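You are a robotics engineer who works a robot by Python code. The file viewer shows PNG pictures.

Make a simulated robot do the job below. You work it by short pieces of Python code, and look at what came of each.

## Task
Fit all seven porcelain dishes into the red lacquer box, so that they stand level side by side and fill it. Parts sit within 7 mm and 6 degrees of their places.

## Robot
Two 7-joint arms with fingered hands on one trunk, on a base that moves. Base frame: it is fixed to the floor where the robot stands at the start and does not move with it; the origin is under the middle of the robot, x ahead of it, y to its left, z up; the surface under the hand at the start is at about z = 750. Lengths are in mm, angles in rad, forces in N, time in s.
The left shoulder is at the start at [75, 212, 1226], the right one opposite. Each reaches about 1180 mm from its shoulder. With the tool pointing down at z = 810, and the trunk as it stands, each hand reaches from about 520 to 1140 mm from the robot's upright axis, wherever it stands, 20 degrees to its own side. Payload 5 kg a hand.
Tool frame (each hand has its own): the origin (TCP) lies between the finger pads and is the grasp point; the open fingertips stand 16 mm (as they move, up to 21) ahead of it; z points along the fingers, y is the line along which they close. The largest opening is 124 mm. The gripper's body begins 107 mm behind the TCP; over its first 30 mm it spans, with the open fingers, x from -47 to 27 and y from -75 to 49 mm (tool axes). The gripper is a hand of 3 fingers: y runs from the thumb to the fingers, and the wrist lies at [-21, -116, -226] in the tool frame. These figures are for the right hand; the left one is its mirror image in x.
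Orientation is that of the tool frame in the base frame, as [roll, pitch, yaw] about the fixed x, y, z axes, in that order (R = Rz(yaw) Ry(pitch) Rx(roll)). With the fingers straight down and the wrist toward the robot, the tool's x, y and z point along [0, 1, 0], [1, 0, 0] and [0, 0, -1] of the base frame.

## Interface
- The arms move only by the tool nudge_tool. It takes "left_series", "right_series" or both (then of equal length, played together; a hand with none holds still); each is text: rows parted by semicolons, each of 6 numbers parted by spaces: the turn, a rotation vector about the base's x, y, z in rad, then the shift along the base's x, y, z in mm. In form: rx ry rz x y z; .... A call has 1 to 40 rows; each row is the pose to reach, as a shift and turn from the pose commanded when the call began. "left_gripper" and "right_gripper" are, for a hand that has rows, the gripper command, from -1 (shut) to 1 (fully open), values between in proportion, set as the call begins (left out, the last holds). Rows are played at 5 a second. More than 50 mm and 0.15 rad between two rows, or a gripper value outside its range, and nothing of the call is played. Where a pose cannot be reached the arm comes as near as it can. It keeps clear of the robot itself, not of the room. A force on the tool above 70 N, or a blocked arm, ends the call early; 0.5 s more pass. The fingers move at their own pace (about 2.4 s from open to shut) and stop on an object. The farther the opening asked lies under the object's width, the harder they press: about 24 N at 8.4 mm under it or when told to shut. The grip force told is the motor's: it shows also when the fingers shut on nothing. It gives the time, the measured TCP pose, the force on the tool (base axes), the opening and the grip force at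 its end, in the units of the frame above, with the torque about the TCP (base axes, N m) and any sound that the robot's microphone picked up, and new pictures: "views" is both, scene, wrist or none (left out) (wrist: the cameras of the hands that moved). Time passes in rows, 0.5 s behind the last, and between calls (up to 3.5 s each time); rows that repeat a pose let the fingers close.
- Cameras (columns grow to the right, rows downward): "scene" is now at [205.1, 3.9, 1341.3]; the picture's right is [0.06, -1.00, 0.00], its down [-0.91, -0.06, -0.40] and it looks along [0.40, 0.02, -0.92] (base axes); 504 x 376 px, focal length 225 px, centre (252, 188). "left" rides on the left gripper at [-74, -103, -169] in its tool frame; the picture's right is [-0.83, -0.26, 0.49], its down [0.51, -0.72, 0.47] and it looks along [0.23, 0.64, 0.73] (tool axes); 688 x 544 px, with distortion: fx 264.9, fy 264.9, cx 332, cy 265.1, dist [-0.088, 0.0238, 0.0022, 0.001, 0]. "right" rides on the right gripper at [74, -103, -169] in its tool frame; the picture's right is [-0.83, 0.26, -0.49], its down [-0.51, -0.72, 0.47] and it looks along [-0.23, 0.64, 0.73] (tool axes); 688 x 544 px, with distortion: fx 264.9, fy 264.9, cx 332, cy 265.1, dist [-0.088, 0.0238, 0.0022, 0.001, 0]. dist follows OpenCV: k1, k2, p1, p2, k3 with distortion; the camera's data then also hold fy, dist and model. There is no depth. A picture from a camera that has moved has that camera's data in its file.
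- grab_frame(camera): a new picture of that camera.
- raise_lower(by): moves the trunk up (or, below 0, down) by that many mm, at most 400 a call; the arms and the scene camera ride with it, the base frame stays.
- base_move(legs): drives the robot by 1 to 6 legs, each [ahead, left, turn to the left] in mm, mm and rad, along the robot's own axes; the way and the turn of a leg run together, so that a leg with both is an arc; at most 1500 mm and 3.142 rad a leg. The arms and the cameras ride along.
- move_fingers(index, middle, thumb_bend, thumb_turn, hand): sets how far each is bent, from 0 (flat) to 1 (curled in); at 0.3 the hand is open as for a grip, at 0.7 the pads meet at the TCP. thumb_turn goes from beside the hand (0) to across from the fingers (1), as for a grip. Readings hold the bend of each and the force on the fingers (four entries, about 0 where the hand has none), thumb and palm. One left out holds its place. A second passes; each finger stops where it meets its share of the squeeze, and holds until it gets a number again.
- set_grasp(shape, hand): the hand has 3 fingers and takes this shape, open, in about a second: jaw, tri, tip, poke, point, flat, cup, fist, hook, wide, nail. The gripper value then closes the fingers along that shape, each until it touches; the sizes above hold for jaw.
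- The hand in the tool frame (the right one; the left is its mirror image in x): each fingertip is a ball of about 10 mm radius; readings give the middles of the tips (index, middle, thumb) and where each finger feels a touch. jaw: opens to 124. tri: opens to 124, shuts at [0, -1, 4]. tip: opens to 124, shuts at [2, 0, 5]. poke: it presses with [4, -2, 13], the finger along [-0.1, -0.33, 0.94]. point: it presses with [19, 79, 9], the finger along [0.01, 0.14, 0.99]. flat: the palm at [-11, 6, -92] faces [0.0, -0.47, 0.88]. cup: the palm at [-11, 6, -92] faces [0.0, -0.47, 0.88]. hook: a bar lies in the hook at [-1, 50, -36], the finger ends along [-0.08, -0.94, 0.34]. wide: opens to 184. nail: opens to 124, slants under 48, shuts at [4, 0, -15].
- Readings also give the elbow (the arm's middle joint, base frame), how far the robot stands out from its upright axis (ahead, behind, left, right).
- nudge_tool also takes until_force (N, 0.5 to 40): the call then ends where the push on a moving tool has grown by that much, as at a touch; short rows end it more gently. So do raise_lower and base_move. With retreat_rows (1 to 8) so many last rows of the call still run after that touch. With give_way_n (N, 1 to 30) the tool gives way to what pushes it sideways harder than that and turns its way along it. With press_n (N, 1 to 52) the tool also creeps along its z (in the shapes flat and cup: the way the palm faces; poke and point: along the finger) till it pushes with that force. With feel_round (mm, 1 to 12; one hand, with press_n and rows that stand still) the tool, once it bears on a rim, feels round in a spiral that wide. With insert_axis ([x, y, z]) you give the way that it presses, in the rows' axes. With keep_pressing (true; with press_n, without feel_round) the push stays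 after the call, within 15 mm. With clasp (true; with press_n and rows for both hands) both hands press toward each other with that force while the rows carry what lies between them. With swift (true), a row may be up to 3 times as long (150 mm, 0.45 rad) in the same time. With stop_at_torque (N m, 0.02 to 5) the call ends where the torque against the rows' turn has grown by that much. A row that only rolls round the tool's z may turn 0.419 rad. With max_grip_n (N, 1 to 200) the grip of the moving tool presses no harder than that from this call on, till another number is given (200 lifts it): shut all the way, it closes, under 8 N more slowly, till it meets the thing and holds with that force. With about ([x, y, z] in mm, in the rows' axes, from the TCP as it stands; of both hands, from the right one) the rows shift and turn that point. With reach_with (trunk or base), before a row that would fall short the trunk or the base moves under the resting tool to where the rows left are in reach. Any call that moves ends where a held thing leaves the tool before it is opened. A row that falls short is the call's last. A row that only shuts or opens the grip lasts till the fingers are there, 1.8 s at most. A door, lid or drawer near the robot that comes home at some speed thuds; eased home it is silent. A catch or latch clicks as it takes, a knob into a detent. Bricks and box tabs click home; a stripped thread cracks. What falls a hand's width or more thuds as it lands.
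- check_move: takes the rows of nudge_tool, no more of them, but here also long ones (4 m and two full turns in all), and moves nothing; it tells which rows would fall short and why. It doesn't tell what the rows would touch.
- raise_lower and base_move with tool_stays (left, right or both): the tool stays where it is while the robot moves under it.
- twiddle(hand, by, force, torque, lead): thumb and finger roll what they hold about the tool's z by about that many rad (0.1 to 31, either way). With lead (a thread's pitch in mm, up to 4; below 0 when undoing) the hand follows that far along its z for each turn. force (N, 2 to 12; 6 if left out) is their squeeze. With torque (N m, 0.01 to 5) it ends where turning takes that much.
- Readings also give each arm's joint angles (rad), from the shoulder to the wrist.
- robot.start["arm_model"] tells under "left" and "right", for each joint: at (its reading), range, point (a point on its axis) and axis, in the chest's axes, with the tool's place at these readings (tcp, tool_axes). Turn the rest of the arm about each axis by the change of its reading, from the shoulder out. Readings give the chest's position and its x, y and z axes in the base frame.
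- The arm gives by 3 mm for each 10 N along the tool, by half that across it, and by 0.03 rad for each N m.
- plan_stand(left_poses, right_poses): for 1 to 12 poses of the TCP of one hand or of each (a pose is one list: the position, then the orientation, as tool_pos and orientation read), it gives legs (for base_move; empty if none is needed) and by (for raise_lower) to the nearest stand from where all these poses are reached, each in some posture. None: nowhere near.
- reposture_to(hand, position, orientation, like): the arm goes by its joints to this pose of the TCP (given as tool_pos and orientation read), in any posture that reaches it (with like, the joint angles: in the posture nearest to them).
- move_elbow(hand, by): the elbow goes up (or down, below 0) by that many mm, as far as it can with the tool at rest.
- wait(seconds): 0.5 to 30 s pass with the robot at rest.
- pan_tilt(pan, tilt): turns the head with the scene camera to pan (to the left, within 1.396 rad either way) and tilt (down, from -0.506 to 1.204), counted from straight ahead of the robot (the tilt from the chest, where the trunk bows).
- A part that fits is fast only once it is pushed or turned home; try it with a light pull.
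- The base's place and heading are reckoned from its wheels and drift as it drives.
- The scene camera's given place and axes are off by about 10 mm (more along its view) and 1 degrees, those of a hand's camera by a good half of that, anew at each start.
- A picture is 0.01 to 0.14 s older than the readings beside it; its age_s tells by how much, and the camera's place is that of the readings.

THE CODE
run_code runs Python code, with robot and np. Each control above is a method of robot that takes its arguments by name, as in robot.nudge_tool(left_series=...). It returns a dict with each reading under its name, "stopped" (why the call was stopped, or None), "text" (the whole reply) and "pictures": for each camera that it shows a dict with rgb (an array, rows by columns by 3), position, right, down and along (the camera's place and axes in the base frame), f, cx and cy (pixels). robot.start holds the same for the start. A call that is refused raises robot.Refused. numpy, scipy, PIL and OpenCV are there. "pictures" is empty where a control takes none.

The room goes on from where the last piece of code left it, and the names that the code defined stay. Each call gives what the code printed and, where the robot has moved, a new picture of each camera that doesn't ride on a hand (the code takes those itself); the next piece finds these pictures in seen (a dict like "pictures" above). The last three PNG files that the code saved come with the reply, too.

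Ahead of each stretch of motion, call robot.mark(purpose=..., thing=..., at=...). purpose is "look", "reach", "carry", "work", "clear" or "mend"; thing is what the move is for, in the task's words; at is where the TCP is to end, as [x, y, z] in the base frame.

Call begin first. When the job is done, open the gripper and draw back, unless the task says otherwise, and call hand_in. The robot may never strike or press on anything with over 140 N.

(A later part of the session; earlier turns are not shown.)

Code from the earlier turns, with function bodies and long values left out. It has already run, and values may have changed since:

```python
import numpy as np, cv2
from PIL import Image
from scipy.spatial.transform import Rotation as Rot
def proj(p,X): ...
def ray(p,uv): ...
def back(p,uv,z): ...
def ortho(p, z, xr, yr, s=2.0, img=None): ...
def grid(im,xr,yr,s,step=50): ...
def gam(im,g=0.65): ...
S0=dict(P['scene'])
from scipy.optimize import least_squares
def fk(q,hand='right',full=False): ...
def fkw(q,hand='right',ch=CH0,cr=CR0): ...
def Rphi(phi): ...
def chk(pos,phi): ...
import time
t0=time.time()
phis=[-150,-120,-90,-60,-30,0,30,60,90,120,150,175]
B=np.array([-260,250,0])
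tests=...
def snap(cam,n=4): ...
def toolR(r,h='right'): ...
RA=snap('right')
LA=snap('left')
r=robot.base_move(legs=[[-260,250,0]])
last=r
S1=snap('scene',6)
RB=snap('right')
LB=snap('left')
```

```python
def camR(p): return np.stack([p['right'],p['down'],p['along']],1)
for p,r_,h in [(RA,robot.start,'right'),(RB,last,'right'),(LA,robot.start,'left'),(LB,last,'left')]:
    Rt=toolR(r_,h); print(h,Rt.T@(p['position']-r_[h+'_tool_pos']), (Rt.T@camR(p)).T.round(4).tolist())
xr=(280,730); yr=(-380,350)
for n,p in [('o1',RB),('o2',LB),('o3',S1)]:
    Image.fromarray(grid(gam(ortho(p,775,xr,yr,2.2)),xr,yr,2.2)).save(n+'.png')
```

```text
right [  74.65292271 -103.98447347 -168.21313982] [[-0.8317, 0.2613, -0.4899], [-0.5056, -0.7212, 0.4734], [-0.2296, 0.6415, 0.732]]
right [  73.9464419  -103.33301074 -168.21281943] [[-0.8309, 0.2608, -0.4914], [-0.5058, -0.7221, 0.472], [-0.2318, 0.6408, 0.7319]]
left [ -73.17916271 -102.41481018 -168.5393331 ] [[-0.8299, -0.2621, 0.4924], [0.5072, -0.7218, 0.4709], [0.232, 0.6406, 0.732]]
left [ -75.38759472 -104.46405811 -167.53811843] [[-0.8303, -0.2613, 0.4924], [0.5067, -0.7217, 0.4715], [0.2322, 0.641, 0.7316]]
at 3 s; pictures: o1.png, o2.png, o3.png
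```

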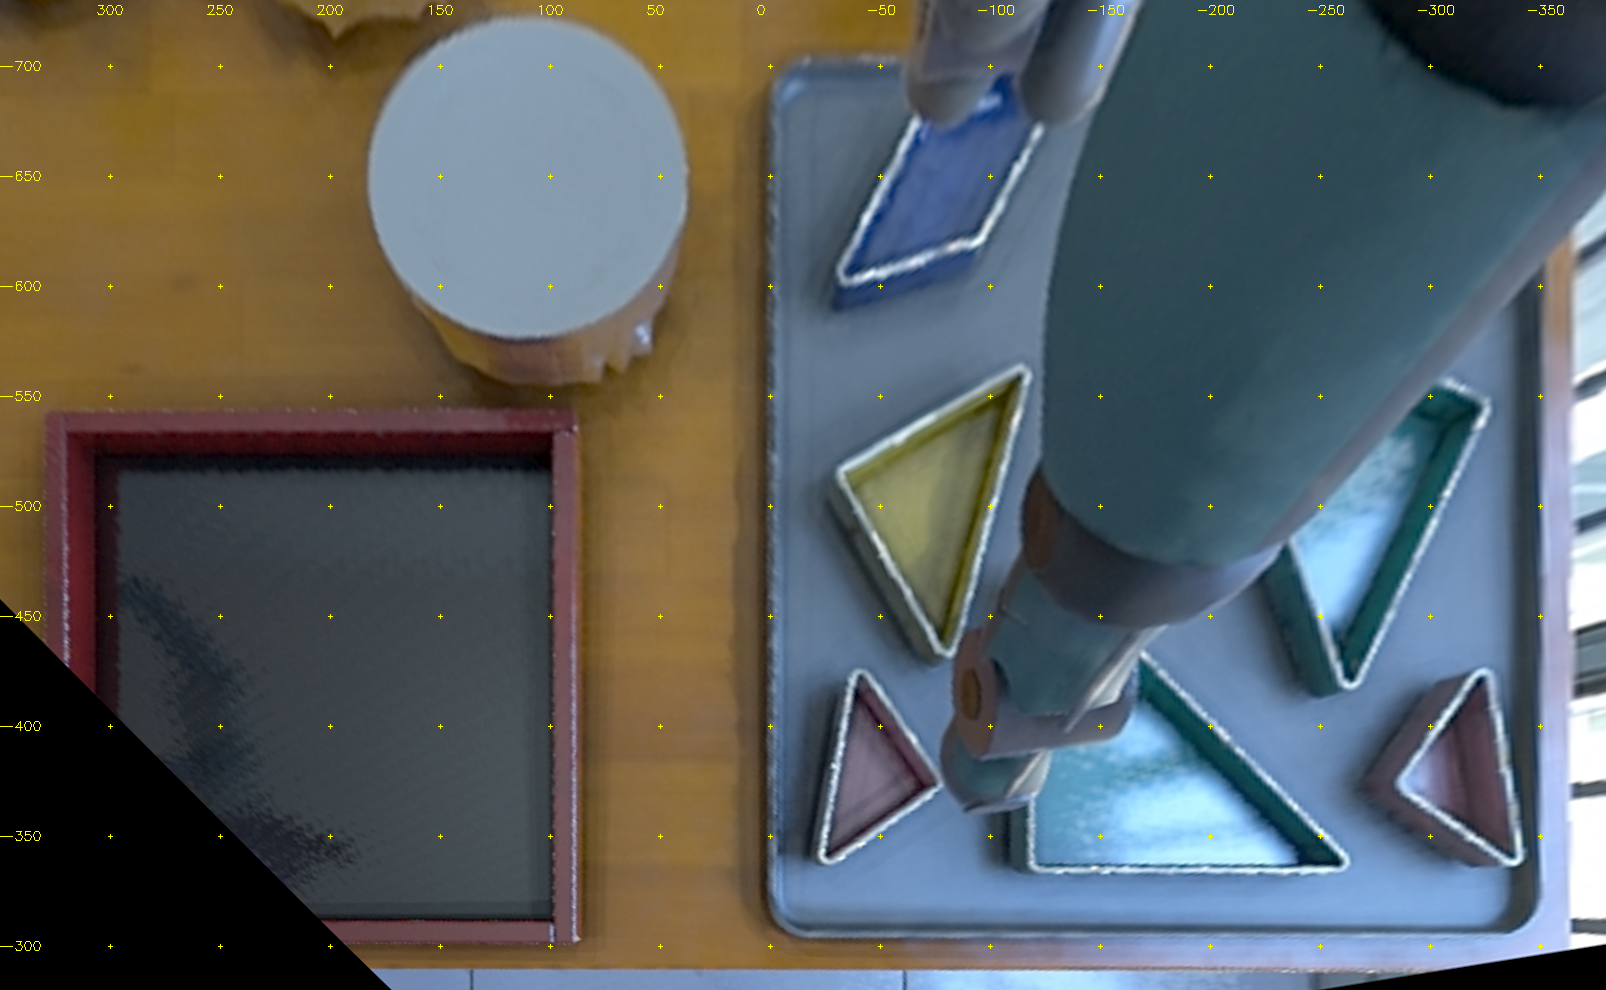

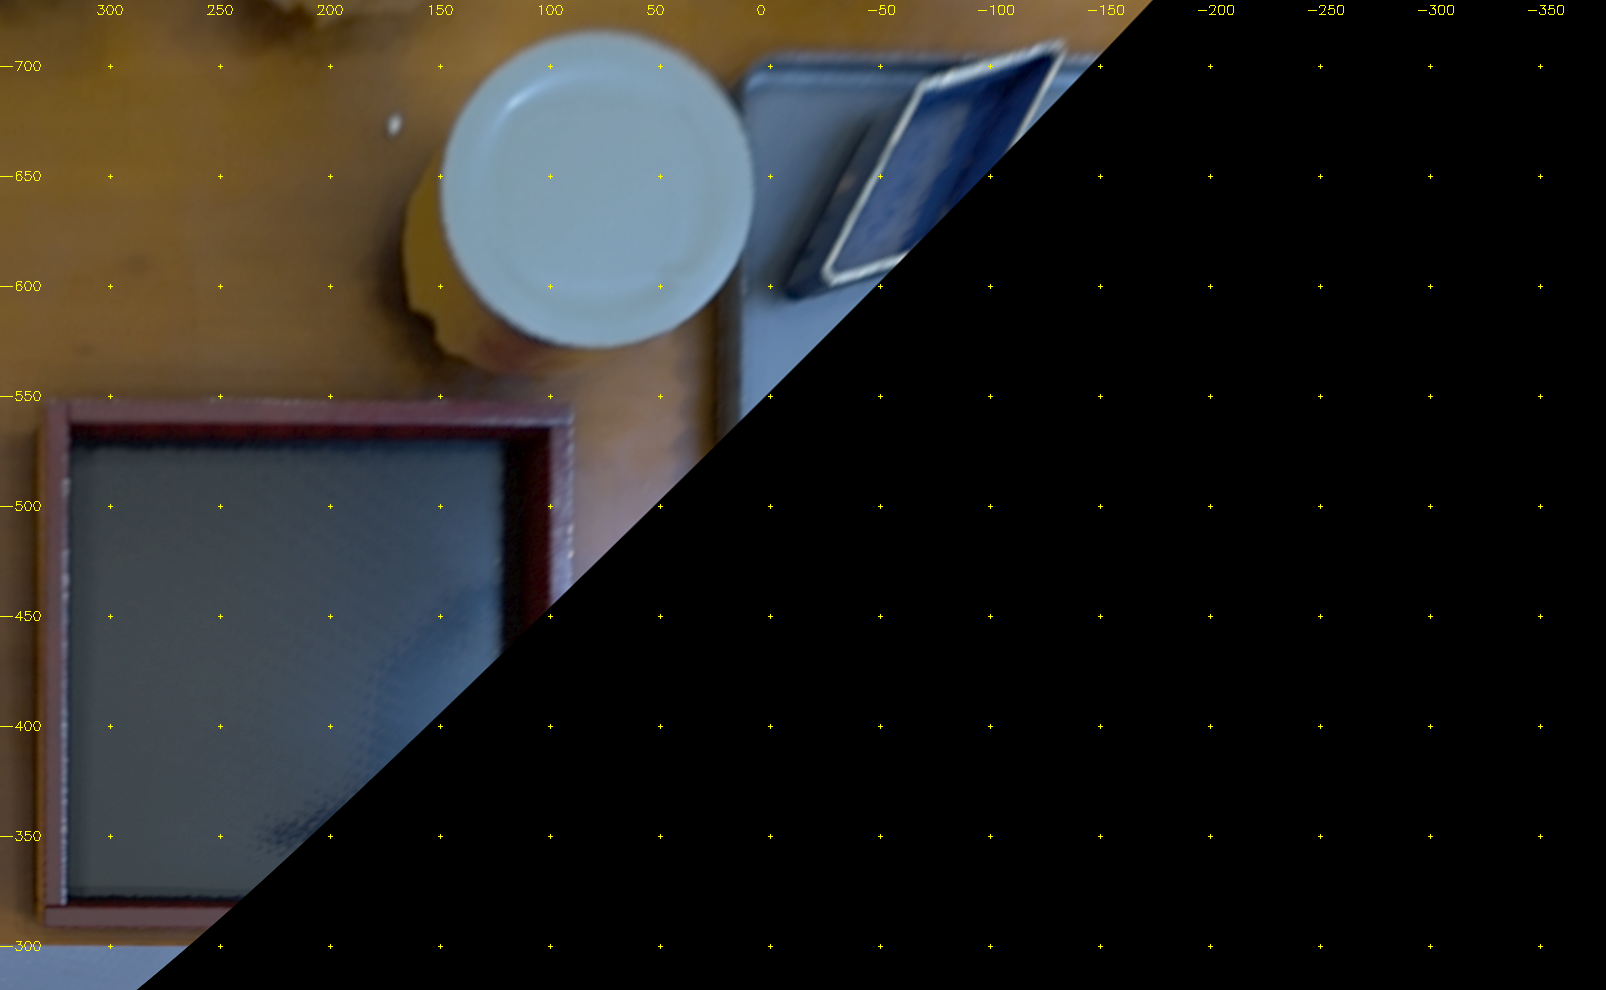

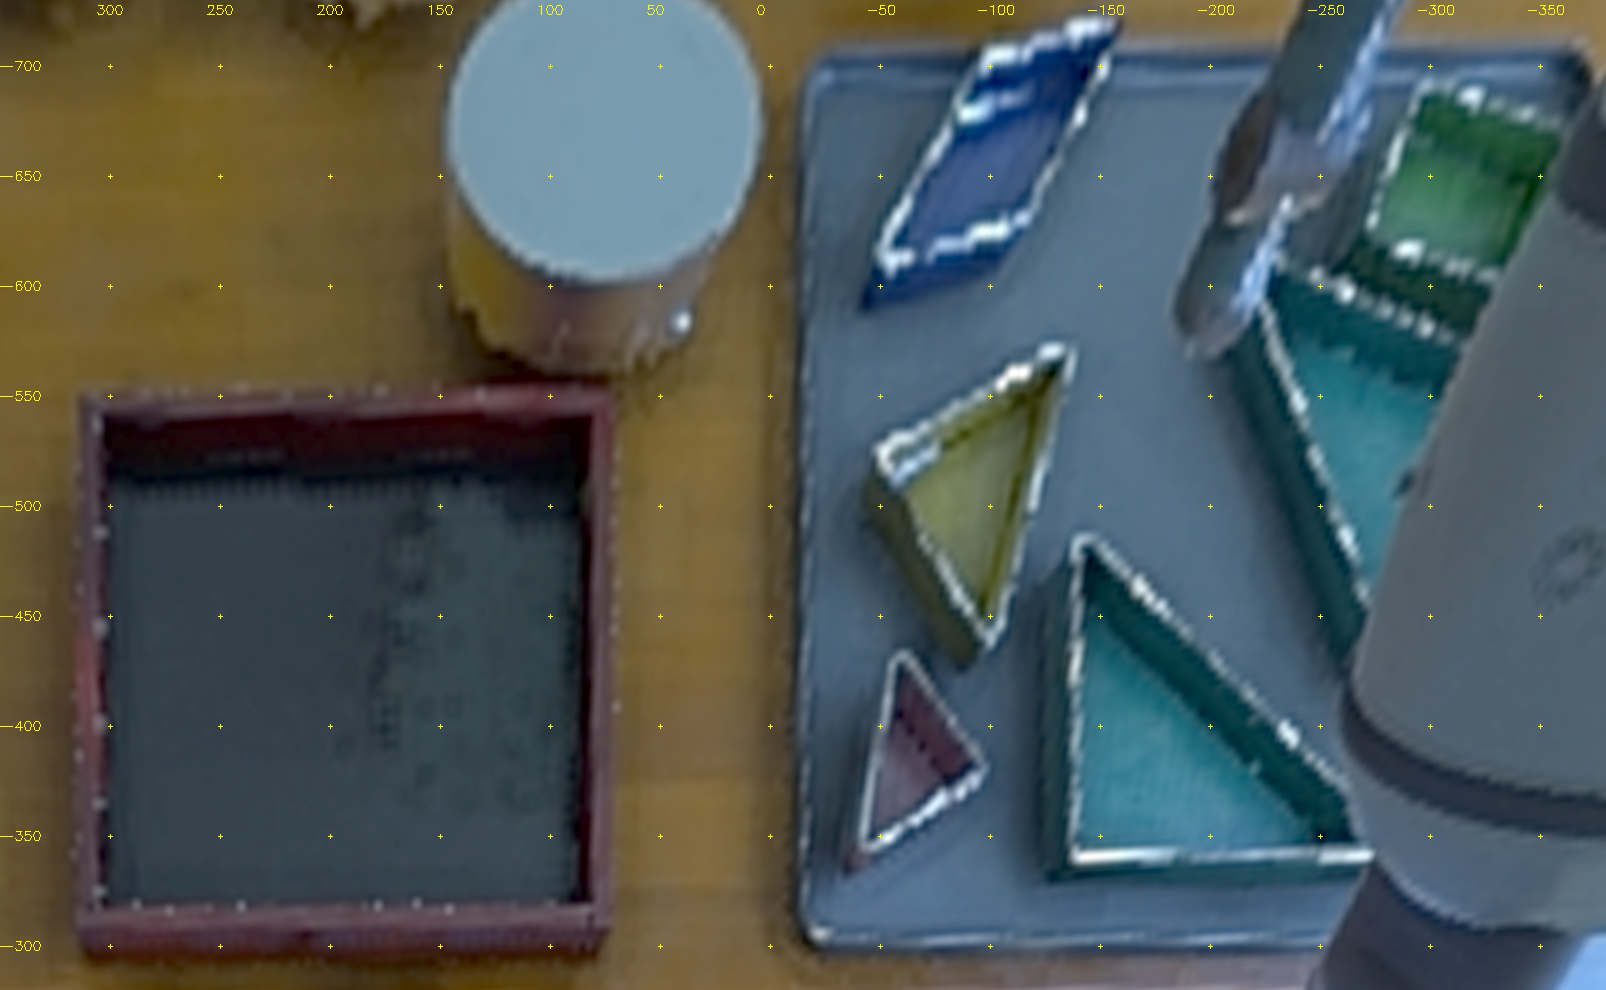

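```python
from scipy.ndimage import map_coordinates, gaussian_filter1d
LAY={'bigN':[(0,0),(4,0),(2,2)],'bigR':[(4,0),(4,4),(2,2)],'med':[(0,2),(2,4),(0,4)],'smA':[(4,4),(2,4),(3,3)],
     'sq':[(2,2),(3,3),(2,4),(1,3)],'smB':[(1,1),(2,2),(1,3)],'par':[(0,0),(1,1),(1,3),(0,2)]}
UN={k:np.array([(Y-2,-(X-2)) for X,Y in v],float) for k,v in LAY.items()}   # CCW from above, units of L/4
CEN={k:v.mean(0) for k,v in UN.items()}
def R2(t): return np.array([[np.cos(t),-np.sin(t)],[np.sin(t),np.cos(t)]])
def inset(V,d):
    n=len(V); E=np.roll(V,-1,0)-V; E/=np.linalg.norm(E,axis=1)[:,None]; N=np.stack([-E[:,1],E[:,0]],1)
    out=[]
    for i in range(n):
        A=np.array([N[i-1],N[i]]); out.append(V[i]+np.linalg.solve(A,[d,d]))
    return np.array(out)
def local(k,L,d): return inset((UN[k]-CEN[k])*L/4,d)
def poly(k,pose,L,d,z):
    V=local(k,L,d)@R2(pose[2]).T+pose[:2]; return np.c_[V,np.full(len(V),z)]
def boxpoly(pose,h,z):
    V=np.array([[-h,-h],[h,-h],[h,h],[-h,h]])@R2(pose[2]).T+pose[:2]; return np.c_[V,np.full(4,z)]
def mk(p,pos,R):
    q=dict(p); q['position']=pos; q['right']=R[:,0]; q['down']=R[:,1]; q['along']=R[:,2]; return q
def orthon(R):
    U,_,Vt=np.linalg.svd(R); return U@Vt
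def corr(p,c):
    R=orthon(camR(p)); return mk(p,p['position']+R@c[:3],R@Rot.from_rotvec(c[3:]).as_matrix())
def white(p):
    im=p['rgb'].astype(float); return np.minimum(im[...,0],im[...,1])*0.6+im[...,2]*0.15+im[...,0]*0.25
def measure_ridge(p,A,B,w=4.0,step=3.0,marg=8,mask=None,thr=22,side=3.0):
    W=white(p); Ln=np.linalg.norm(B-A); e=(B-A)/Ln; out=[]
    ts=np.arange(marg,Ln-marg+1e-6,step); H,Wd=W.shape
    s=np.arange(-w-side-1,w+side+1.01,0.25)
    for t in ts:
        X=A+e*t
        if (X-p['position'])@p['along']<0.3*np.linalg.norm(X-p['position']): continue
        uv=proj(p,X); d=proj(p,X+e)-uv; d/=np.linalg.norm(d); n=np.array([-d[1],d[0]])
        if not(6<uv[0]<Wd-7 and 6<uv[1]<H-7): continue
        if mask is not None and mask[int(uv[1]),int(uv[0])]: continue
        prof=np.mean([map_coordinates(W,[(uv+d*a)[1]+s*n[1],(uv+d*a)[0]+s*n[0]],order=1,mode='nearest') for a in (-1,0,1)],0)
        prof=gaussian_filter1d(prof,2.5); k=int(side/0.25)
        sc=np.full(len(s),-1e9); sc[k:-k]=prof[k:-k]-np.maximum(prof[:-2*k],prof[2*k:]); sc[np.abs(s)>w]=-1e9
        i=np.argmax(sc)
        if sc[i]<thr or abs(s[i])>w-0.2: continue
        j=i-k+np.argmax(prof[i-k:i+k+1]); pk=prof[j]
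        lo=max(j-k-3,0); hi=min(j+k+3,len(s)-1)
        bl=prof[lo:j+1].min(); br=prof[j:hi+1].min()
        a=j
        while a>lo and prof[a]>(pk+bl)/2: a-=1
        b=j
        while b<hi and prof[b]>(pk+br)/2: b+=1
        if a==j or b==j: continue
        sa=s[a]+0.25*((pk+bl)/2-prof[a])/(prof[a+1]-prof[a]+1e-9); sb=s[b]-0.25*((pk+br)/2-prof[b])/(prof[b-1]-prof[b]+1e-9)
        out.append(uv+n*(sa+sb)/2)
    return np.array(out).reshape(-1,2)
def measure_step(p,A,B,w=3.0,step=4.0,marg=12,mask=None,thr=4):
    im=p['rgb'].astype(float); Ln=np.linalg.norm(B-A); e=(B-A)/Ln; out=[]; H,Wd=im.shape[:2]
    s=np.arange(-w-3,w+3.01,0.25)
    for t in np.arange(marg,Ln-marg+1e-6,step):
        X=A+e*t
        if (X-p['position'])@p['along']<0.3*np.linalg.norm(X-p['position']): continue
        uv=proj(p,X); d=proj(p,X+e)-uv; d/=np.linalg.norm(d); n=np.array([-d[1],d[0]])
        if not(6<uv[0]<Wd-7 and 6<uv[1]<H-7): continue
        if mask is not None and mask[int(uv[1]),int(uv[0])]: continue
        prof=np.stack([np.mean([map_coordinates(im[...,c],[(uv+d*a)[1]+s*n[1],(uv+d*a)[0]+s*n[0]],order=1,mode='nearest') for a in (-2,-1,0,1,2)],0) for c in range(3)],1)
        g=np.linalg.norm(gaussian_filter1d(prof,3,axis=0,order=1),axis=1)*4; g2=g.copy(); g2[np.abs(s)>w]=0
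        i=np.argmax(g2)
        if g[i]<thr or abs(s[i])>w-0.2: continue
        o=0.5*(g[i-1]-g[i+1])/(g[i-1]-2*g[i]+g[i+1]-1e-9)
        out.append(uv+n*(s[i]+0.25*o))
    return np.array(out).reshape(-1,2)
def nrm(p,uv):  # undistorted camera rays
    d=ray(mk(p,np.zeros(3),np.eye(3)),uv); return d
def lineres(p,rays,A,B):
    R=camR(p); n=np.cross(R.T@(A-p['position']),R.T@(B-p['position'])); n/=np.linalg.norm(n[:2])
    return (rays@n)*p['f']
def draw(p,polys,pts=None,s=2,crop=None,g=0.8):
    im=cv2.resize(gam(p['rgb'],g),None,fx=s,fy=s,interpolation=cv2.INTER_CUBIC)
    for V,col in polys:
        for i in range(len(V)):
            X=np.linspace(V[i],V[(i+1)%len(V)],30); dd=X-p['position']
            X=X[dd@p['along']>0.35*np.linalg.norm(dd,axis=1)]
            if len(X)<2: continue
            uv=(proj(p,X)+0.5)*s-0.5
            cv2.polylines(im,[np.round(uv*16).astype(np.int32)],False,col,1,cv2.LINE_AA,4)
    if pts is not None:
        for uv in pts: cv2.circle(im,tuple(np.round(((uv+0.5)*s-0.5)*16).astype(int)),20,(255,0,0),-1,cv2.LINE_AA,4)
    if crop: im=im[crop[1]*s:crop[3]*s,crop[0]*s:crop[2]*s]
    return im
# first guesses from the top-down pictures
G={'L':220.,'d':3.5,'zr':777.,'zb':775.,'hi':111.,'ho':120.}
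def px2(u,v): return np.array([730-v/2.2,350-u/2.2])
def fitpose(k,W):
    best=None; Lc=local(k,220,3.5); n=len(Lc); W=np.array(W)
    for sh in range(n):
        A=np.roll(Lc,sh,0); a=A-A.mean(0); b=W-W.mean(0)
        th=np.arctan2((a[:,0]*b[:,1]-a[:,1]*b[:,0]).sum(),(a*b).sum()); t=W.mean(0)-R2(th)@A.mean(0)
        e=np.abs(A@R2(th).T+t-W).mean()+0.01*abs(th)
        if best is None or e<best[0]: best=(e,np.r_[t,th])
    return best
o=np.array([1,12])
SRC0={'bigR':[(478,-131),(330,-127),(333,-275)],'bigN':[(605,-203.6),(411,-272),(547,-336)],'med':[(562,-126),(514.5,-39),(429,-91)],
 'smB':[(424.5,-49),(333,-32),(371,-90)],'smA':[(424.5,-335),(368,-297),(333,-353)],'sq':[(682.7,-283),(610,-257),(586,-328.6),(659,-354.5)],
 'par':[(598.6,-40),(617,-103.6),(712,-150),(689.5,-83)]}
SRC={}
for k,W in SRC0.items():
    e,ps=fitpose(k,np.array(W)+o); SRC[k]=ps; print(k,round(e,1),ps[:2].round(1),np.degrees(ps[2]).round(1))
```

```text
bigR 1.8 [ 381.8 -166.2] 44.8
bigN 1.6 [ 521.8 -257.9] -70.0
med 0.9 [502.7 -74. ] 30.1
smB 0.9 [377.3 -44.3] -10.1
smA 0.6 [ 376.3 -317. ] -78.4
sq 2.6 [ 635.4 -293.8] 26.0
par 1.3 [655.3 -82.2] -26.3
at 3 s; pictures: none, as the robot has not moved
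```

```python
def ridge_map(p):
    W=white(p).astype(np.float32); k=cv2.getStructuringElement(cv2.MORPH_ELLIPSE,(7,7))
    return cv2.GaussianBlur(np.minimum(cv2.morphologyEx(W,cv2.MORPH_TOPHAT,k),70),(0,0),0.9)
def samp(V,n=14): return np.concatenate([np.linspace(V[i],V[(i+1)%len(V)],n,endpoint=False) for i in range(len(V))])
def search(p,V,rng=20,st=1.0,rm=None,mask=None,rots=(0,)):
    rm=ridge_map(p) if rm is None else rm
    if mask is not None: rm=rm*(~mask)
    best=(-1,)
    g=np.arange(-rng,rng+.01,st); D=np.stack(np.meshgrid(g,g,[0.],indexing='ij'),-1).reshape(-1,3)
    c=V.mean(0)
    for a in rots:
        Vr=(V-c)@Rot.from_euler('z',a,degrees=True).as_matrix().T+c
        X=samp(Vr); uv=proj(p,X[None]+D[:,None]); sc=map_coordinates(rm,[uv[...,1],uv[...,0]],order=1).mean(1)
        i=np.argmax(sc)
        if sc[i]>best[0]: best=(sc[i],D[i],a,Vr+D[i])
    return best
def polymask(pts,shape=(544,688),s=0.5):
    m=np.zeros(shape,np.uint8); cv2.fillPoly(m,[np.round(np.array(pts)*s).astype(np.int32)],1); return m.astype(bool)
MR_OPEN=polymask([(660,490),(700,440),(790,350),(870,340),(1376,480),(1376,1088),(1330,1088),(1020,820),(915,670),(770,785),(700,810),(690,850),(610,890),(560,870),(565,800),(605,735),(668,670),(700,560),(695,530),(660,520)])
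ML_OPEN=polymask([(0,520),(440,365),(520,380),(650,500),(610,560),(570,560),(640,700),(735,815),(725,875),(675,875),(600,835),(520,775),(385,675),(280,820),(0,1020)])
MS1=polymask([(378,0),(504,0),(504,376),(420,376),(412,215),(430,160),(425,90),(440,50),(415,70),(405,98),(388,95),(400,45),(378,50)],(376,504),1)
MS0=polymask([(0,235),(85,180),(90,120),(50,0),(200,0),(190,60),(162,60),(160,100),(148,165),(156,200),(140,225),(50,340),(0,376)],(376,504),1)
VIEWS={'S0':dict(p=S0,cam='scene',A=True,mask=MS0),'S1':dict(p=S1,cam='scene',A=False,mask=MS1),
       'RA':dict(p=RA,cam='right',A=True,mask=MR_OPEN),'RB':dict(p=RB,cam='right',A=False,mask=MR_OPEN),
       'LA':dict(p=LA,cam='left',A=True,mask=ML_OPEN),'LB':dict(p=LB,cam='left',A=False,mask=ML_OPEN)}
VIS={'S0':list(SRC),'S1':['par','med','smB','bigR'],'RA':['par','sq','bigN','med'],'RB':['par','med','smB','bigR','smA','bigN'],'LA':['par'],'LB':['par']}
OBS=[]
for vn,ks in VIS.items():
    v=VIEWS[vn]; rm=ridge_map(v['p']); pts=[]; pl=[]
    for k in ks:
        sc,D,a,V=search(v['p'],poly(k,SRC[k],220,3.5,777),20,1.0,rm,v['mask'],(-1.5,0,1.5))
        n=0
        for i in range(len(V)):
            uv=measure_ridge(v['p'],V[i],V[(i+1)%len(V)],w=2.5,mask=v['mask'],side=2.0 if v['cam']=='scene' else 3.0,step=4)
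            if len(uv): OBS.append(dict(v=vn,o=k,e=i,uv=uv,rays=nrm(v['p'],uv))); n+=len(uv); pts+=list(uv)
        print(vn,k,round(sc,1),D[:2],a,n); pl.append((V,(0,255,0)))
    if vn in('RB','RA','LB'): Image.fromarray(draw(v['p'],pl,pts)).save(f'd{vn}.png')
```

```text
S0 bigR 30.0 [ -1. -10.] 0 87
S0 bigN 27.6 [ -1. -12.] 0 86
S0 med 32.0 [ -3. -12.] 0 47
S0 smB 33.7 [ -2. -10.] 1.5 38
S0 smA 33.4 [  0. -10.] -1.5 36
S0 sq 23.4 [ -1. -11.] -1.5 28
S0 par 35.6 [ -2. -12.] 0 66
S1 par 31.0 [  7. -20.] 0 56
S1 med 27.4 [  6. -20.] 0 40
S1 smB 30.3 [  6. -19.] -1.5 27
S1 bigR 21.6 [  8. -20.] 0 56
RA par 51.3 [-7.  4.] 0 70
RA sq 40.6 [-8.  9.] -1.5 50
RA bigN 32.5 [-4.  9.] 0 58
RA med 15.1 [-4.  2.] 0 17
RB par 24.7 [-3. -1.] -1.5 37
RB med 37.1 [ 0. -2.] -1.5 65
RB smB 39.3 [ 1. -1.] 0 46
RB bigR 24.5 [ 1. -5.] 0 56
RB smA 42.0 [2. 1.] -1.5 45
RB bigN 14.9 [-3. -1.] 0 38
LA par 33.4 [1. 9.] -1.5 37
LB par 36.6 [0. 6.] -1.5 48
at 3 s; pictures: dRA.png, dRB.png, dLB.png
```

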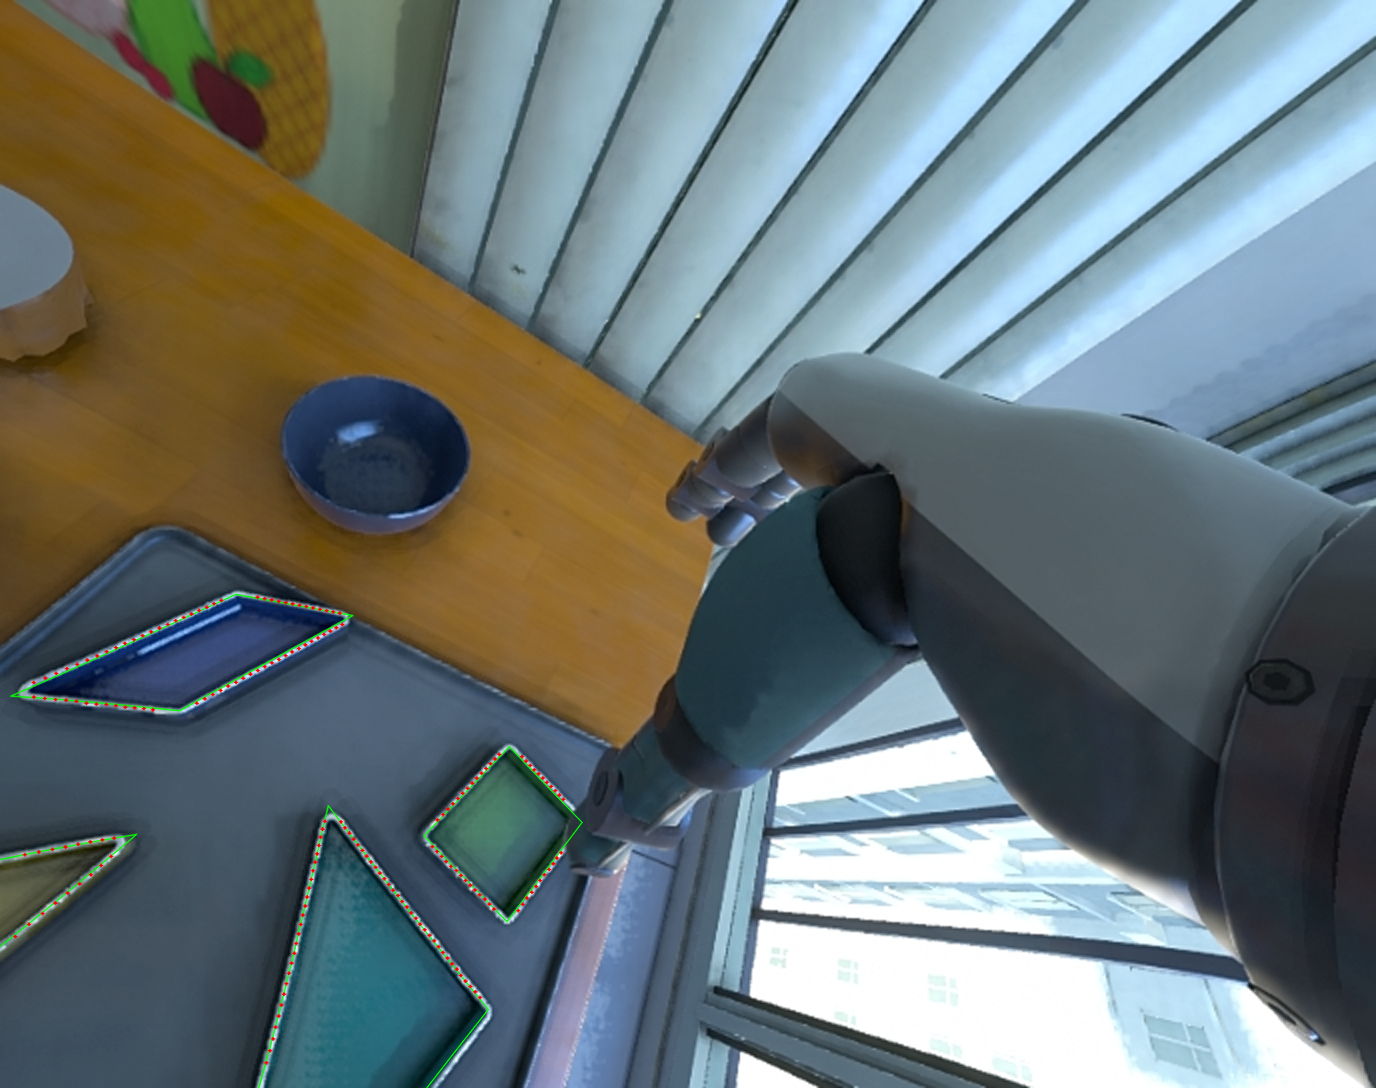

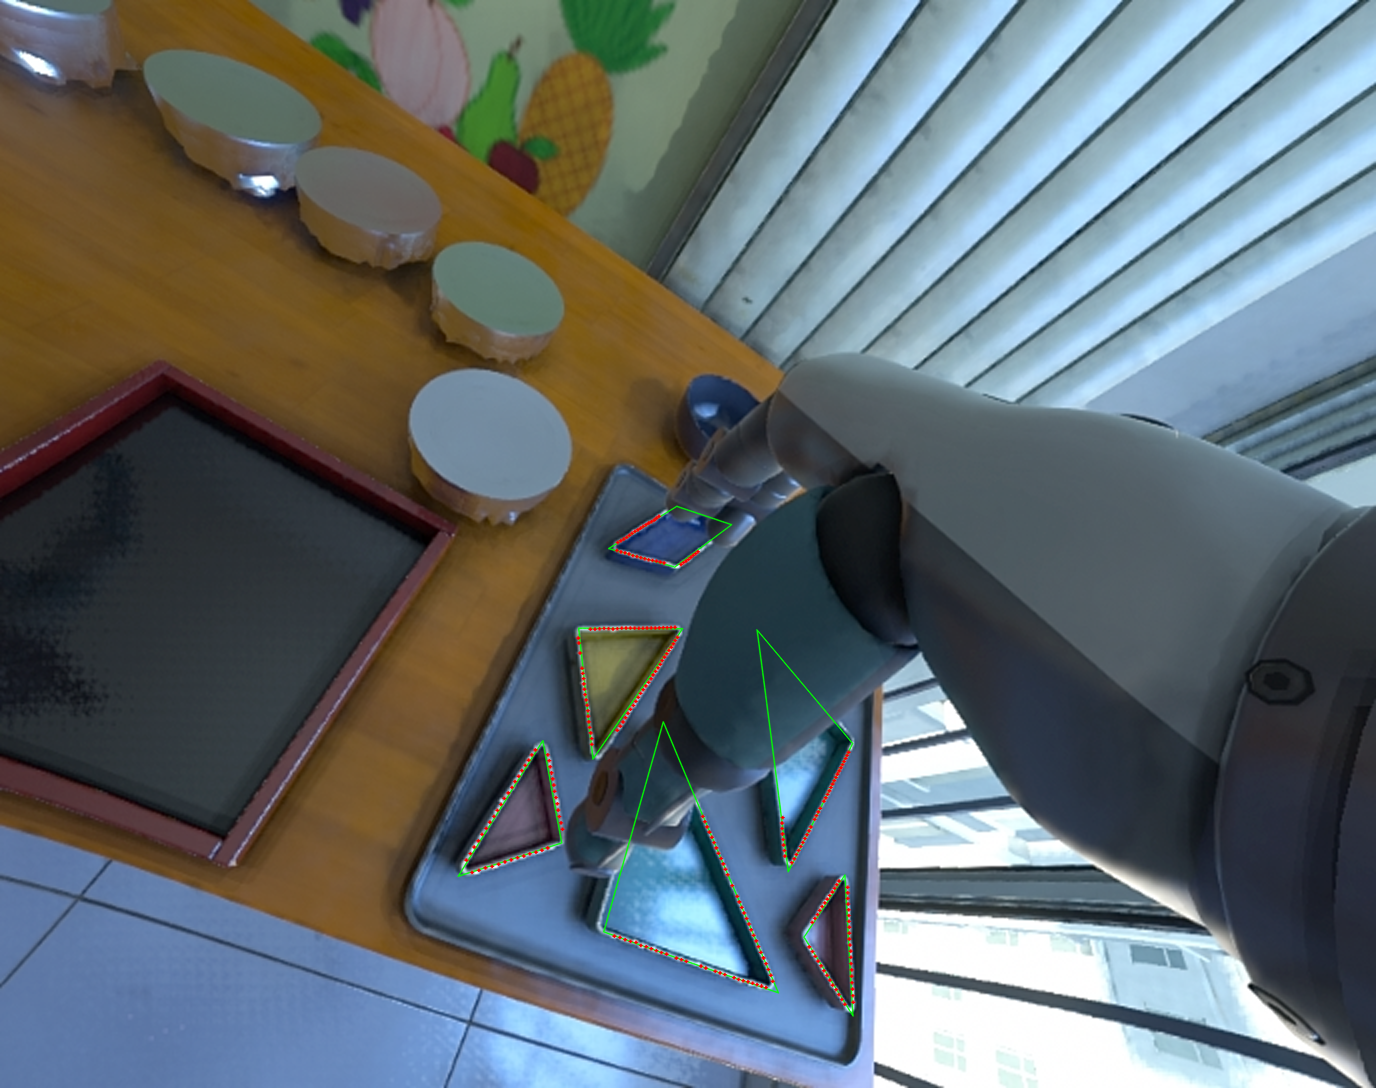

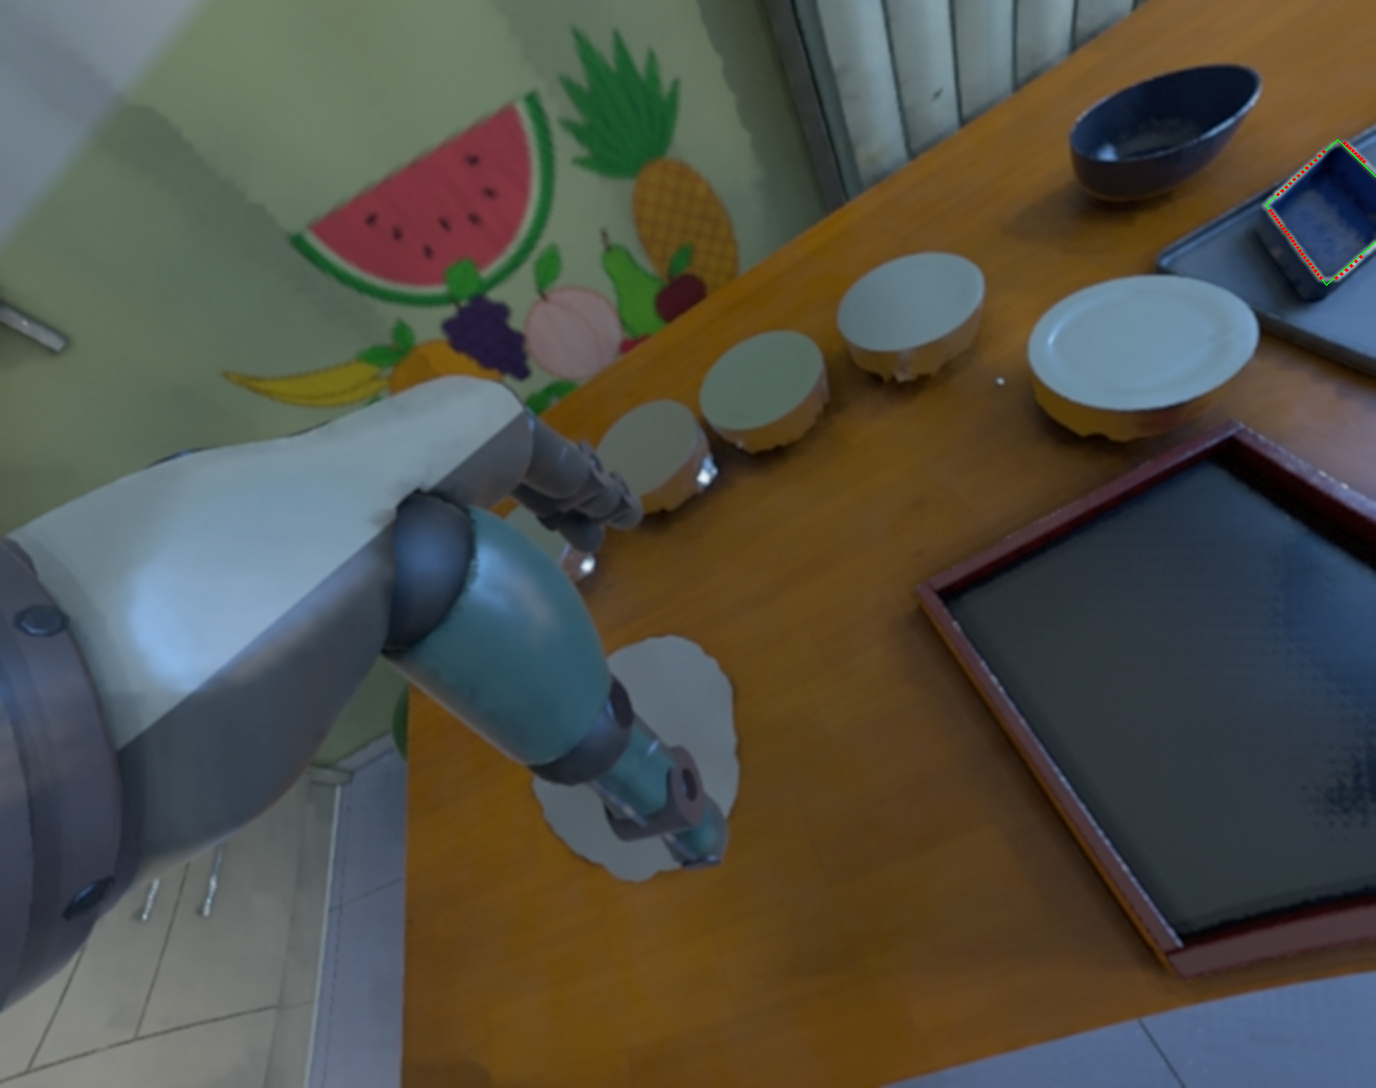

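```python
from scipy.sparse import lil_matrix
PAR={'L':np.array([220.]),'d':np.array([3.5]),'zr':np.array([777.]),'zb':np.array([775.]),'hi':np.array([111.]),'ho':np.array([120.5]),
     'box':np.array([423.,208.,0.]),'A':np.zeros(3),'c_right':np.zeros(6),'c_left':np.zeros(6),'c_scene':np.zeros(6),'zp':np.array([777.])}
PRI={'A':(np.zeros(3),np.array([6,6,0.006])),'c_right':(np.zeros(6),np.r_[[3.5]*3,[0.007]*3]),'c_left':(np.zeros(6),np.r_[[3.5]*3,[0.007]*3]),
     'c_scene':(np.zeros(6),np.r_[7,7,12,[0.012]*3]),'zr':(np.array([778.]),np.array([15.])),'zp':(np.array([777.]),np.array([15.]))}
for k in SRC: PAR['s_'+k]=SRC[k].copy()
def addview(vn,**kw):
    if kw: VIEWS[vn]=dict(A=False,**kw)
    PAR['v_'+vn]=np.zeros(6); PRI['v_'+vn]=(np.zeros(6),np.r_[[0.5]*3,[0.0012]*3])
for vn in VIEWS: addview(vn)
def vcam(vn,Q=None):
    Q=PAR if Q is None else Q; v=VIEWS[vn]
    p=corr(v['p'],Q['c_'+v['cam']]+Q['v_'+vn])
    if v['A']:
        Rz=Rot.from_euler('z',Q['A'][2]).as_matrix(); p=mk(p,Rz@p['position']+np.r_[Q['A'][:2],0],Rz@camR(p))
    return p
def model(o,Q=None):
    Q=PAR if Q is None else Q
    if o=='boxi': return boxpoly(Q['box'],Q['hi'][0],Q['zb'][0])
    if o=='boxo': return boxpoly(Q['box'],Q['ho'][0],Q['zb'][0])
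    if o.startswith('p_'): return poly(o[2:].split('#')[0],Q[o],Q['L'][0],Q['d'][0],Q['zp'][0])
    return poly(o,Q['s_'+o],Q['L'][0],Q['d'][0],Q['zr'][0])
EXTRA=[]
def resid(Q,parts=False):
    cams={vn:vcam(vn,Q) for vn in VIEWS}; M={}; out=[]
    for ob in OBS:
        if ob['o'] not in M: M[ob['o']]=model(ob['o'],Q)
        V=M[ob['o']]; i=ob['e']; r=lineres(cams[ob['v']],ob['rays'],V[i],V[(i+1)%len(V)])
        if parts: out.append(r); continue
        r=np.sign(r)*np.sqrt(2*0.25*np.log1p(r*r/0.25/2)*1.0+1e-18)   # soft, outliers fade
        sig=(0.35 if ob['o'][:3]!='box' else 0.6)*max(1,np.sqrt(len(r)/4))*(1.3 if VIEWS[ob['v']]['cam']=='scene' else 1)
        out.append(r/sig)
    if parts: return out
    for k,(m,s) in PRI.items(): out.append((Q[k]-m)/s)
    for f in EXTRA: out.append(f(Q))
    return np.concatenate(out)
def solve(free=None,it=25):
    global COV
    keys=[k for k in PAR if free is None or k in free]; sz=[len(PAR[k]) for k in keys]; off=np.r_[0,np.cumsum(sz)]
    def un(x):
        Q=dict(PAR)
        for i,k in enumerate(keys): Q[k]=x[off[i]:off[i+1]]
        return Q
    x0=np.concatenate([PAR[k] for k in keys])
    s=least_squares(lambda x:resid(un(x)),x0,x_scale='jac',max_nfev=it,ftol=1e-5)
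    PAR.update({k:v.copy() for k,v in un(s.x).items()})
    sd=np.sqrt(np.diag(np.linalg.pinv(s.jac.T@s.jac,rcond=1e-15))); COV={k:sd[off[i]:off[i+1]] for i,k in enumerate(keys)}
    return s.cost
def show(keys=None):
    for k in (keys or [k for k in PAR if not k.startswith('v_')]):
        v=PAR[k].copy(); s=COV.get(k,v*0).copy()
        if len(v)==3: v[2]=np.degrees(v[2]); s[2]=np.degrees(s[2])
        if len(v)==6: v[3:]=np.degrees(v[3:]); s[3:]=np.degrees(s[3:])
        print(f'{k:9s}',v.round(2),'+-',s.round(2))
def rms():
    rs=resid(PAR,True); D={}
    for ob,r in zip(OBS,rs): D.setdefault(ob['v'],[]).append(r)
    print({k:(len(np.concatenate(v)),round(float(1.48*np.median(np.abs(np.concatenate(v)))),2)) for k,v in D.items()})
def observe(vn,o,w=2.0,edges=None,step=4,thr=None):
    global OBS
    OBS=[ob for ob in OBS if not(ob['v']==vn and ob['o']==o)]
    v=VIEWS[vn]; p=vcam(vn); V=model(o)
    for i in (range(len(V)) if edges is None else edges):
        A,B=V[i],V[(i+1)%len(V)]
        sc=p['f']/np.linalg.norm((A+B)/2-p['position'])
        if o[:3]=='box': uv=measure_step(p,A,B,w=w,mask=v['mask'],step=6)
        else: uv=measure_ridge(p,A,B,w=w,mask=v['mask'],side=float(np.clip(round(4*sc*4)/4,2.0,4.5)),step=step,thr=thr or 22)
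        if len(uv)>2: OBS.append(dict(v=vn,o=o,e=i,uv=uv,rays=nrm(p,uv)))
def overlay(vn,objs=None,s=2,crop=None):
    objs=objs or sorted({ob['o'] for ob in OBS if ob['v']==vn})
    pts=[u for ob in OBS if ob['v']==vn for u in ob['uv']]
    return Image.fromarray(draw(vcam(vn),[(model(o),(0,255,0)) for o in objs],pts,s,crop))
t0=time.time()
print(solve([k for k in PAR if k not in('zb','hi','ho','box')])); rms()
for vn,ks in VIS.items():
    for k in ks: observe(vn,k)
print(solve([k for k in PAR if k not in('zb','hi','ho','box')])); rms(); show(); print(time.time()-t0)
# box corners picked in the top-down views
pick={'RB':{'boxo':{2:(47,410),1:(578,411),0:(580,942)},'boxi':{2:(67,431),1:(554,431),0:(554,920)}},
      'LB':{'boxo':{2:(48,400),1:(574,406),3:(46,925)},'boxi':{2:(70,422),1:(551,427),3:(70,904)}}}
for o in('boxo','boxi'):
    for i in (1,2):
        L_=[]
        for vn in('RB','LB'):
            uv=proj(VIEWS[vn]['p'],np.r_[px2(*pick[vn][o][i]),775]); p=vcam(vn); d=ray(p,uv)[0]; L_.append((p['position'],d/np.linalg.norm(d)))
        A=sum(np.eye(3)-np.outer(d,d) for c,d in L_); b=sum((np.eye(3)-np.outer(d,d))@c for c,d in L_); print(o,i,np.linalg.solve(A,b).round(1))
```

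```text
26.40896800172643
{'S0': (388, 0.11), 'S1': (179, 0.14), 'RA': (195, 0.12), 'RB': (287, 0.15), 'LA': (37, 0.13), 'LB': (48, 0.11)}
25.217088991202527
{'S0': (402, 0.12), 'S1': (183, 0.15), 'RA': (207, 0.13), 'RB': (302, 0.14), 'LA': (36, 0.15), 'LB': (47, 0.11)}
L         [218.73] +- [2.55]
d         [2.46] +- [0.19]
zr        [776.58] +- [4.62]
zb        [775.] +- [0.]
hi        [111.] +- [0.]
ho        [120.5] +- [0.]
box       [423. 208.   0.] +- [0. 0. 0.]
A         [ 2.36 -3.19 -0.19] +- [2.86 2.99 0.11]
c_right   [ 0.53 -1.71  3.41 -0.26 -0.33  0.29] +- [2.88 2.76 2.77 0.2  0.16 0.21]
c_left    [ 1.11  1.4  -4.37 -0.16  0.21 -0.14] +- [3.01 2.72 2.89 0.26 0.3  0.27]
c_scene   [-6.25 -1.56  8.2   0.01 -0.78  0.37] +- [3.51 3.79 4.55 0.17 0.22 0.25]
zp        [777.] +- [15.]
s_bigR    [ 384.19 -163.77   44.76] +- [3.13 4.47 0.32]
s_bigN    [ 519.61 -253.4   -70.2 ] +- [3.91 5.31 0.29]
s_med     [501.46 -74.05  29.8 ] +- [3.52 3.83 0.34]
s_smB     [379.9  -42.85 -10.28] +- [2.91 3.51 0.43]
s_smA     [ 378.45 -310.3   -80.26] +- [3.46 5.8  0.57]
s_sq      [ 630.58 -288.37   24.78] +- [4.7  5.71 0.44]
s_par     [652.44 -82.56 -27.65] +- [4.59 4.09 0.27]
5.553732872009277
boxo 1 [540.   88.1 779.9]
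boxo 2 [542.1 326.  779.7]
boxi 1 [530.5  98.8 780.5]
boxi 2 [531.8 316.2 780.9]
at 3 s; pictures: none, as the robot has not moved
```

```python
PAR['zb'][:]=780.3; PAR['hi'][:]=108.8; PAR['ho'][:]=119.; PAR['box']=np.array([422.3,207.3,0.007])
for it in range(2):
    for vn in('RB','LB','S0','S1'):
        for o in('boxi','boxo'): observe(vn,o,w=2.0 if vn[0]!='S' else 1.2)
    print(solve()); rms()
show()
for ob,r in zip(OBS,resid(PAR,True)):
    if ob['o'][:3]=='box': print(ob['v'],ob['o'],ob['e'],len(r),np.median(r).round(2),r.std().round(2))
Image.fromarray(draw(vcam('RB'),[(model('boxi'),(0,255,0)),(model('boxo'),(0,255,0))],None,5,(0,165,300,455),0.6)).save('a.png')
Image.fromarray(draw(vcam('LB'),[(model('boxi'),(0,255,0)),(model('boxo'),(0,255,0))],None,4,(440,195,688,500),0.6)).save('b.png')
Image.fromarray(draw(vcam('RB'),[],None,7,(215,300,440,520),0.7)).save('c.png')
```

```text
44.55140380713428
{'S0': (597, 0.17), 'S1': (441, 0.21), 'RA': (207, 0.14), 'RB': (495, 0.21), 'LA': (36, 0.16), 'LB': (196, 0.26)}
42.47015574261621
{'S0': (604, 0.16), 'S1': (459, 0.21), 'RA': (207, 0.14), 'RB': (499, 0.2), 'LA': (36, 0.16), 'LB': (197, 0.27)}
L         [218.04] +- [2.47]
d         [2.43] +- [0.18]
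zr        [777.73] +- [4.45]
zb        [781.38] +- [4.43]
hi        [109.02] +- [1.09]
ho        [118.72] +- [1.18]
box       [ 4.2151e+02  2.0792e+02 -8.0000e-02] +- [2.83 2.52 0.26]
A         [ 1.74 -2.34 -0.19] +- [2.82 2.9  0.1 ]
c_right   [ 0.84 -1.39  2.98 -0.25 -0.4   0.27] +- [2.77 2.65 2.56 0.19 0.16 0.2 ]
c_left    [ 0.71  1.29 -3.75 -0.21  0.41 -0.16] +- [2.87 2.56 2.6  0.22 0.26 0.21]
c_scene   [-5.83 -0.7   9.3   0.06 -0.73  0.26] +- [3.26 3.67 4.03 0.15 0.18 0.23]
zp        [777.] +- [15.]
s_bigR    [ 383.51 -163.33   44.81] +- [3.09 4.44 0.31]
s_bigN    [ 518.65 -252.56  -70.16] +- [3.84 5.26 0.28]
s_med     [500.38 -73.7   29.88] +- [3.43 3.8  0.34]
s_smB     [379.12 -42.73 -10.22] +- [2.86 3.49 0.42]
s_smA     [ 377.94 -309.42  -80.19] +- [3.43 5.74 0.56]
s_sq      [ 629.33 -287.36   24.83] +- [4.6  5.66 0.43]
s_par     [650.98 -82.06 -27.68] +- [4.45 4.05 0.27]
RB boxi 0 33 -0.26 0.16
RB boxi 1 33 0.22 0.16
RB boxi 2 15 -0.43 0.18
RB boxi 3 15 0.17 0.26
RB boxo 0 36 0.16 0.54
RB boxo 1 36 -0.02 0.29
RB boxo 2 15 0.28 0.5
RB boxo 3 14 -0.48 1.15
LB boxi 0 11 -0.05 0.15
LB boxi 1 33 0.1 0.24
LB boxi 2 33 0.21 0.18
LB boxi 3 10 0.11 0.09
LB boxo 0 9 -0.15 0.24
LB boxo 1 34 0.3 0.56
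LB boxo 2 20 -0.49 0.11
S0 boxi 0 33 -0.23 0.18
S0 boxi 1 33 0.13 0.12
S0 boxi 2 5 0.17 0.04
S0 boxi 3 33 -0.07 0.15
S0 boxo 0 36 0.61 0.14
S0 boxo 1 35 0.09 0.37
S0 boxo 3 27 -0.19 0.21
S1 boxi 0 33 -0.2 0.11
S1 boxi 1 33 0.01 0.22
S1 boxi 2 33 -0.09 0.25
S1 boxi 3 33 -0.13 0.18
S1 boxo 0 36 -0.34 0.21
S1 boxo 1 36 -0.24 3.77
S1 boxo 2 36 0.18 0.22
S1 boxo 3 36 0.02 0.16
at 3 s; pictures: a.png, b.png, c.png
```

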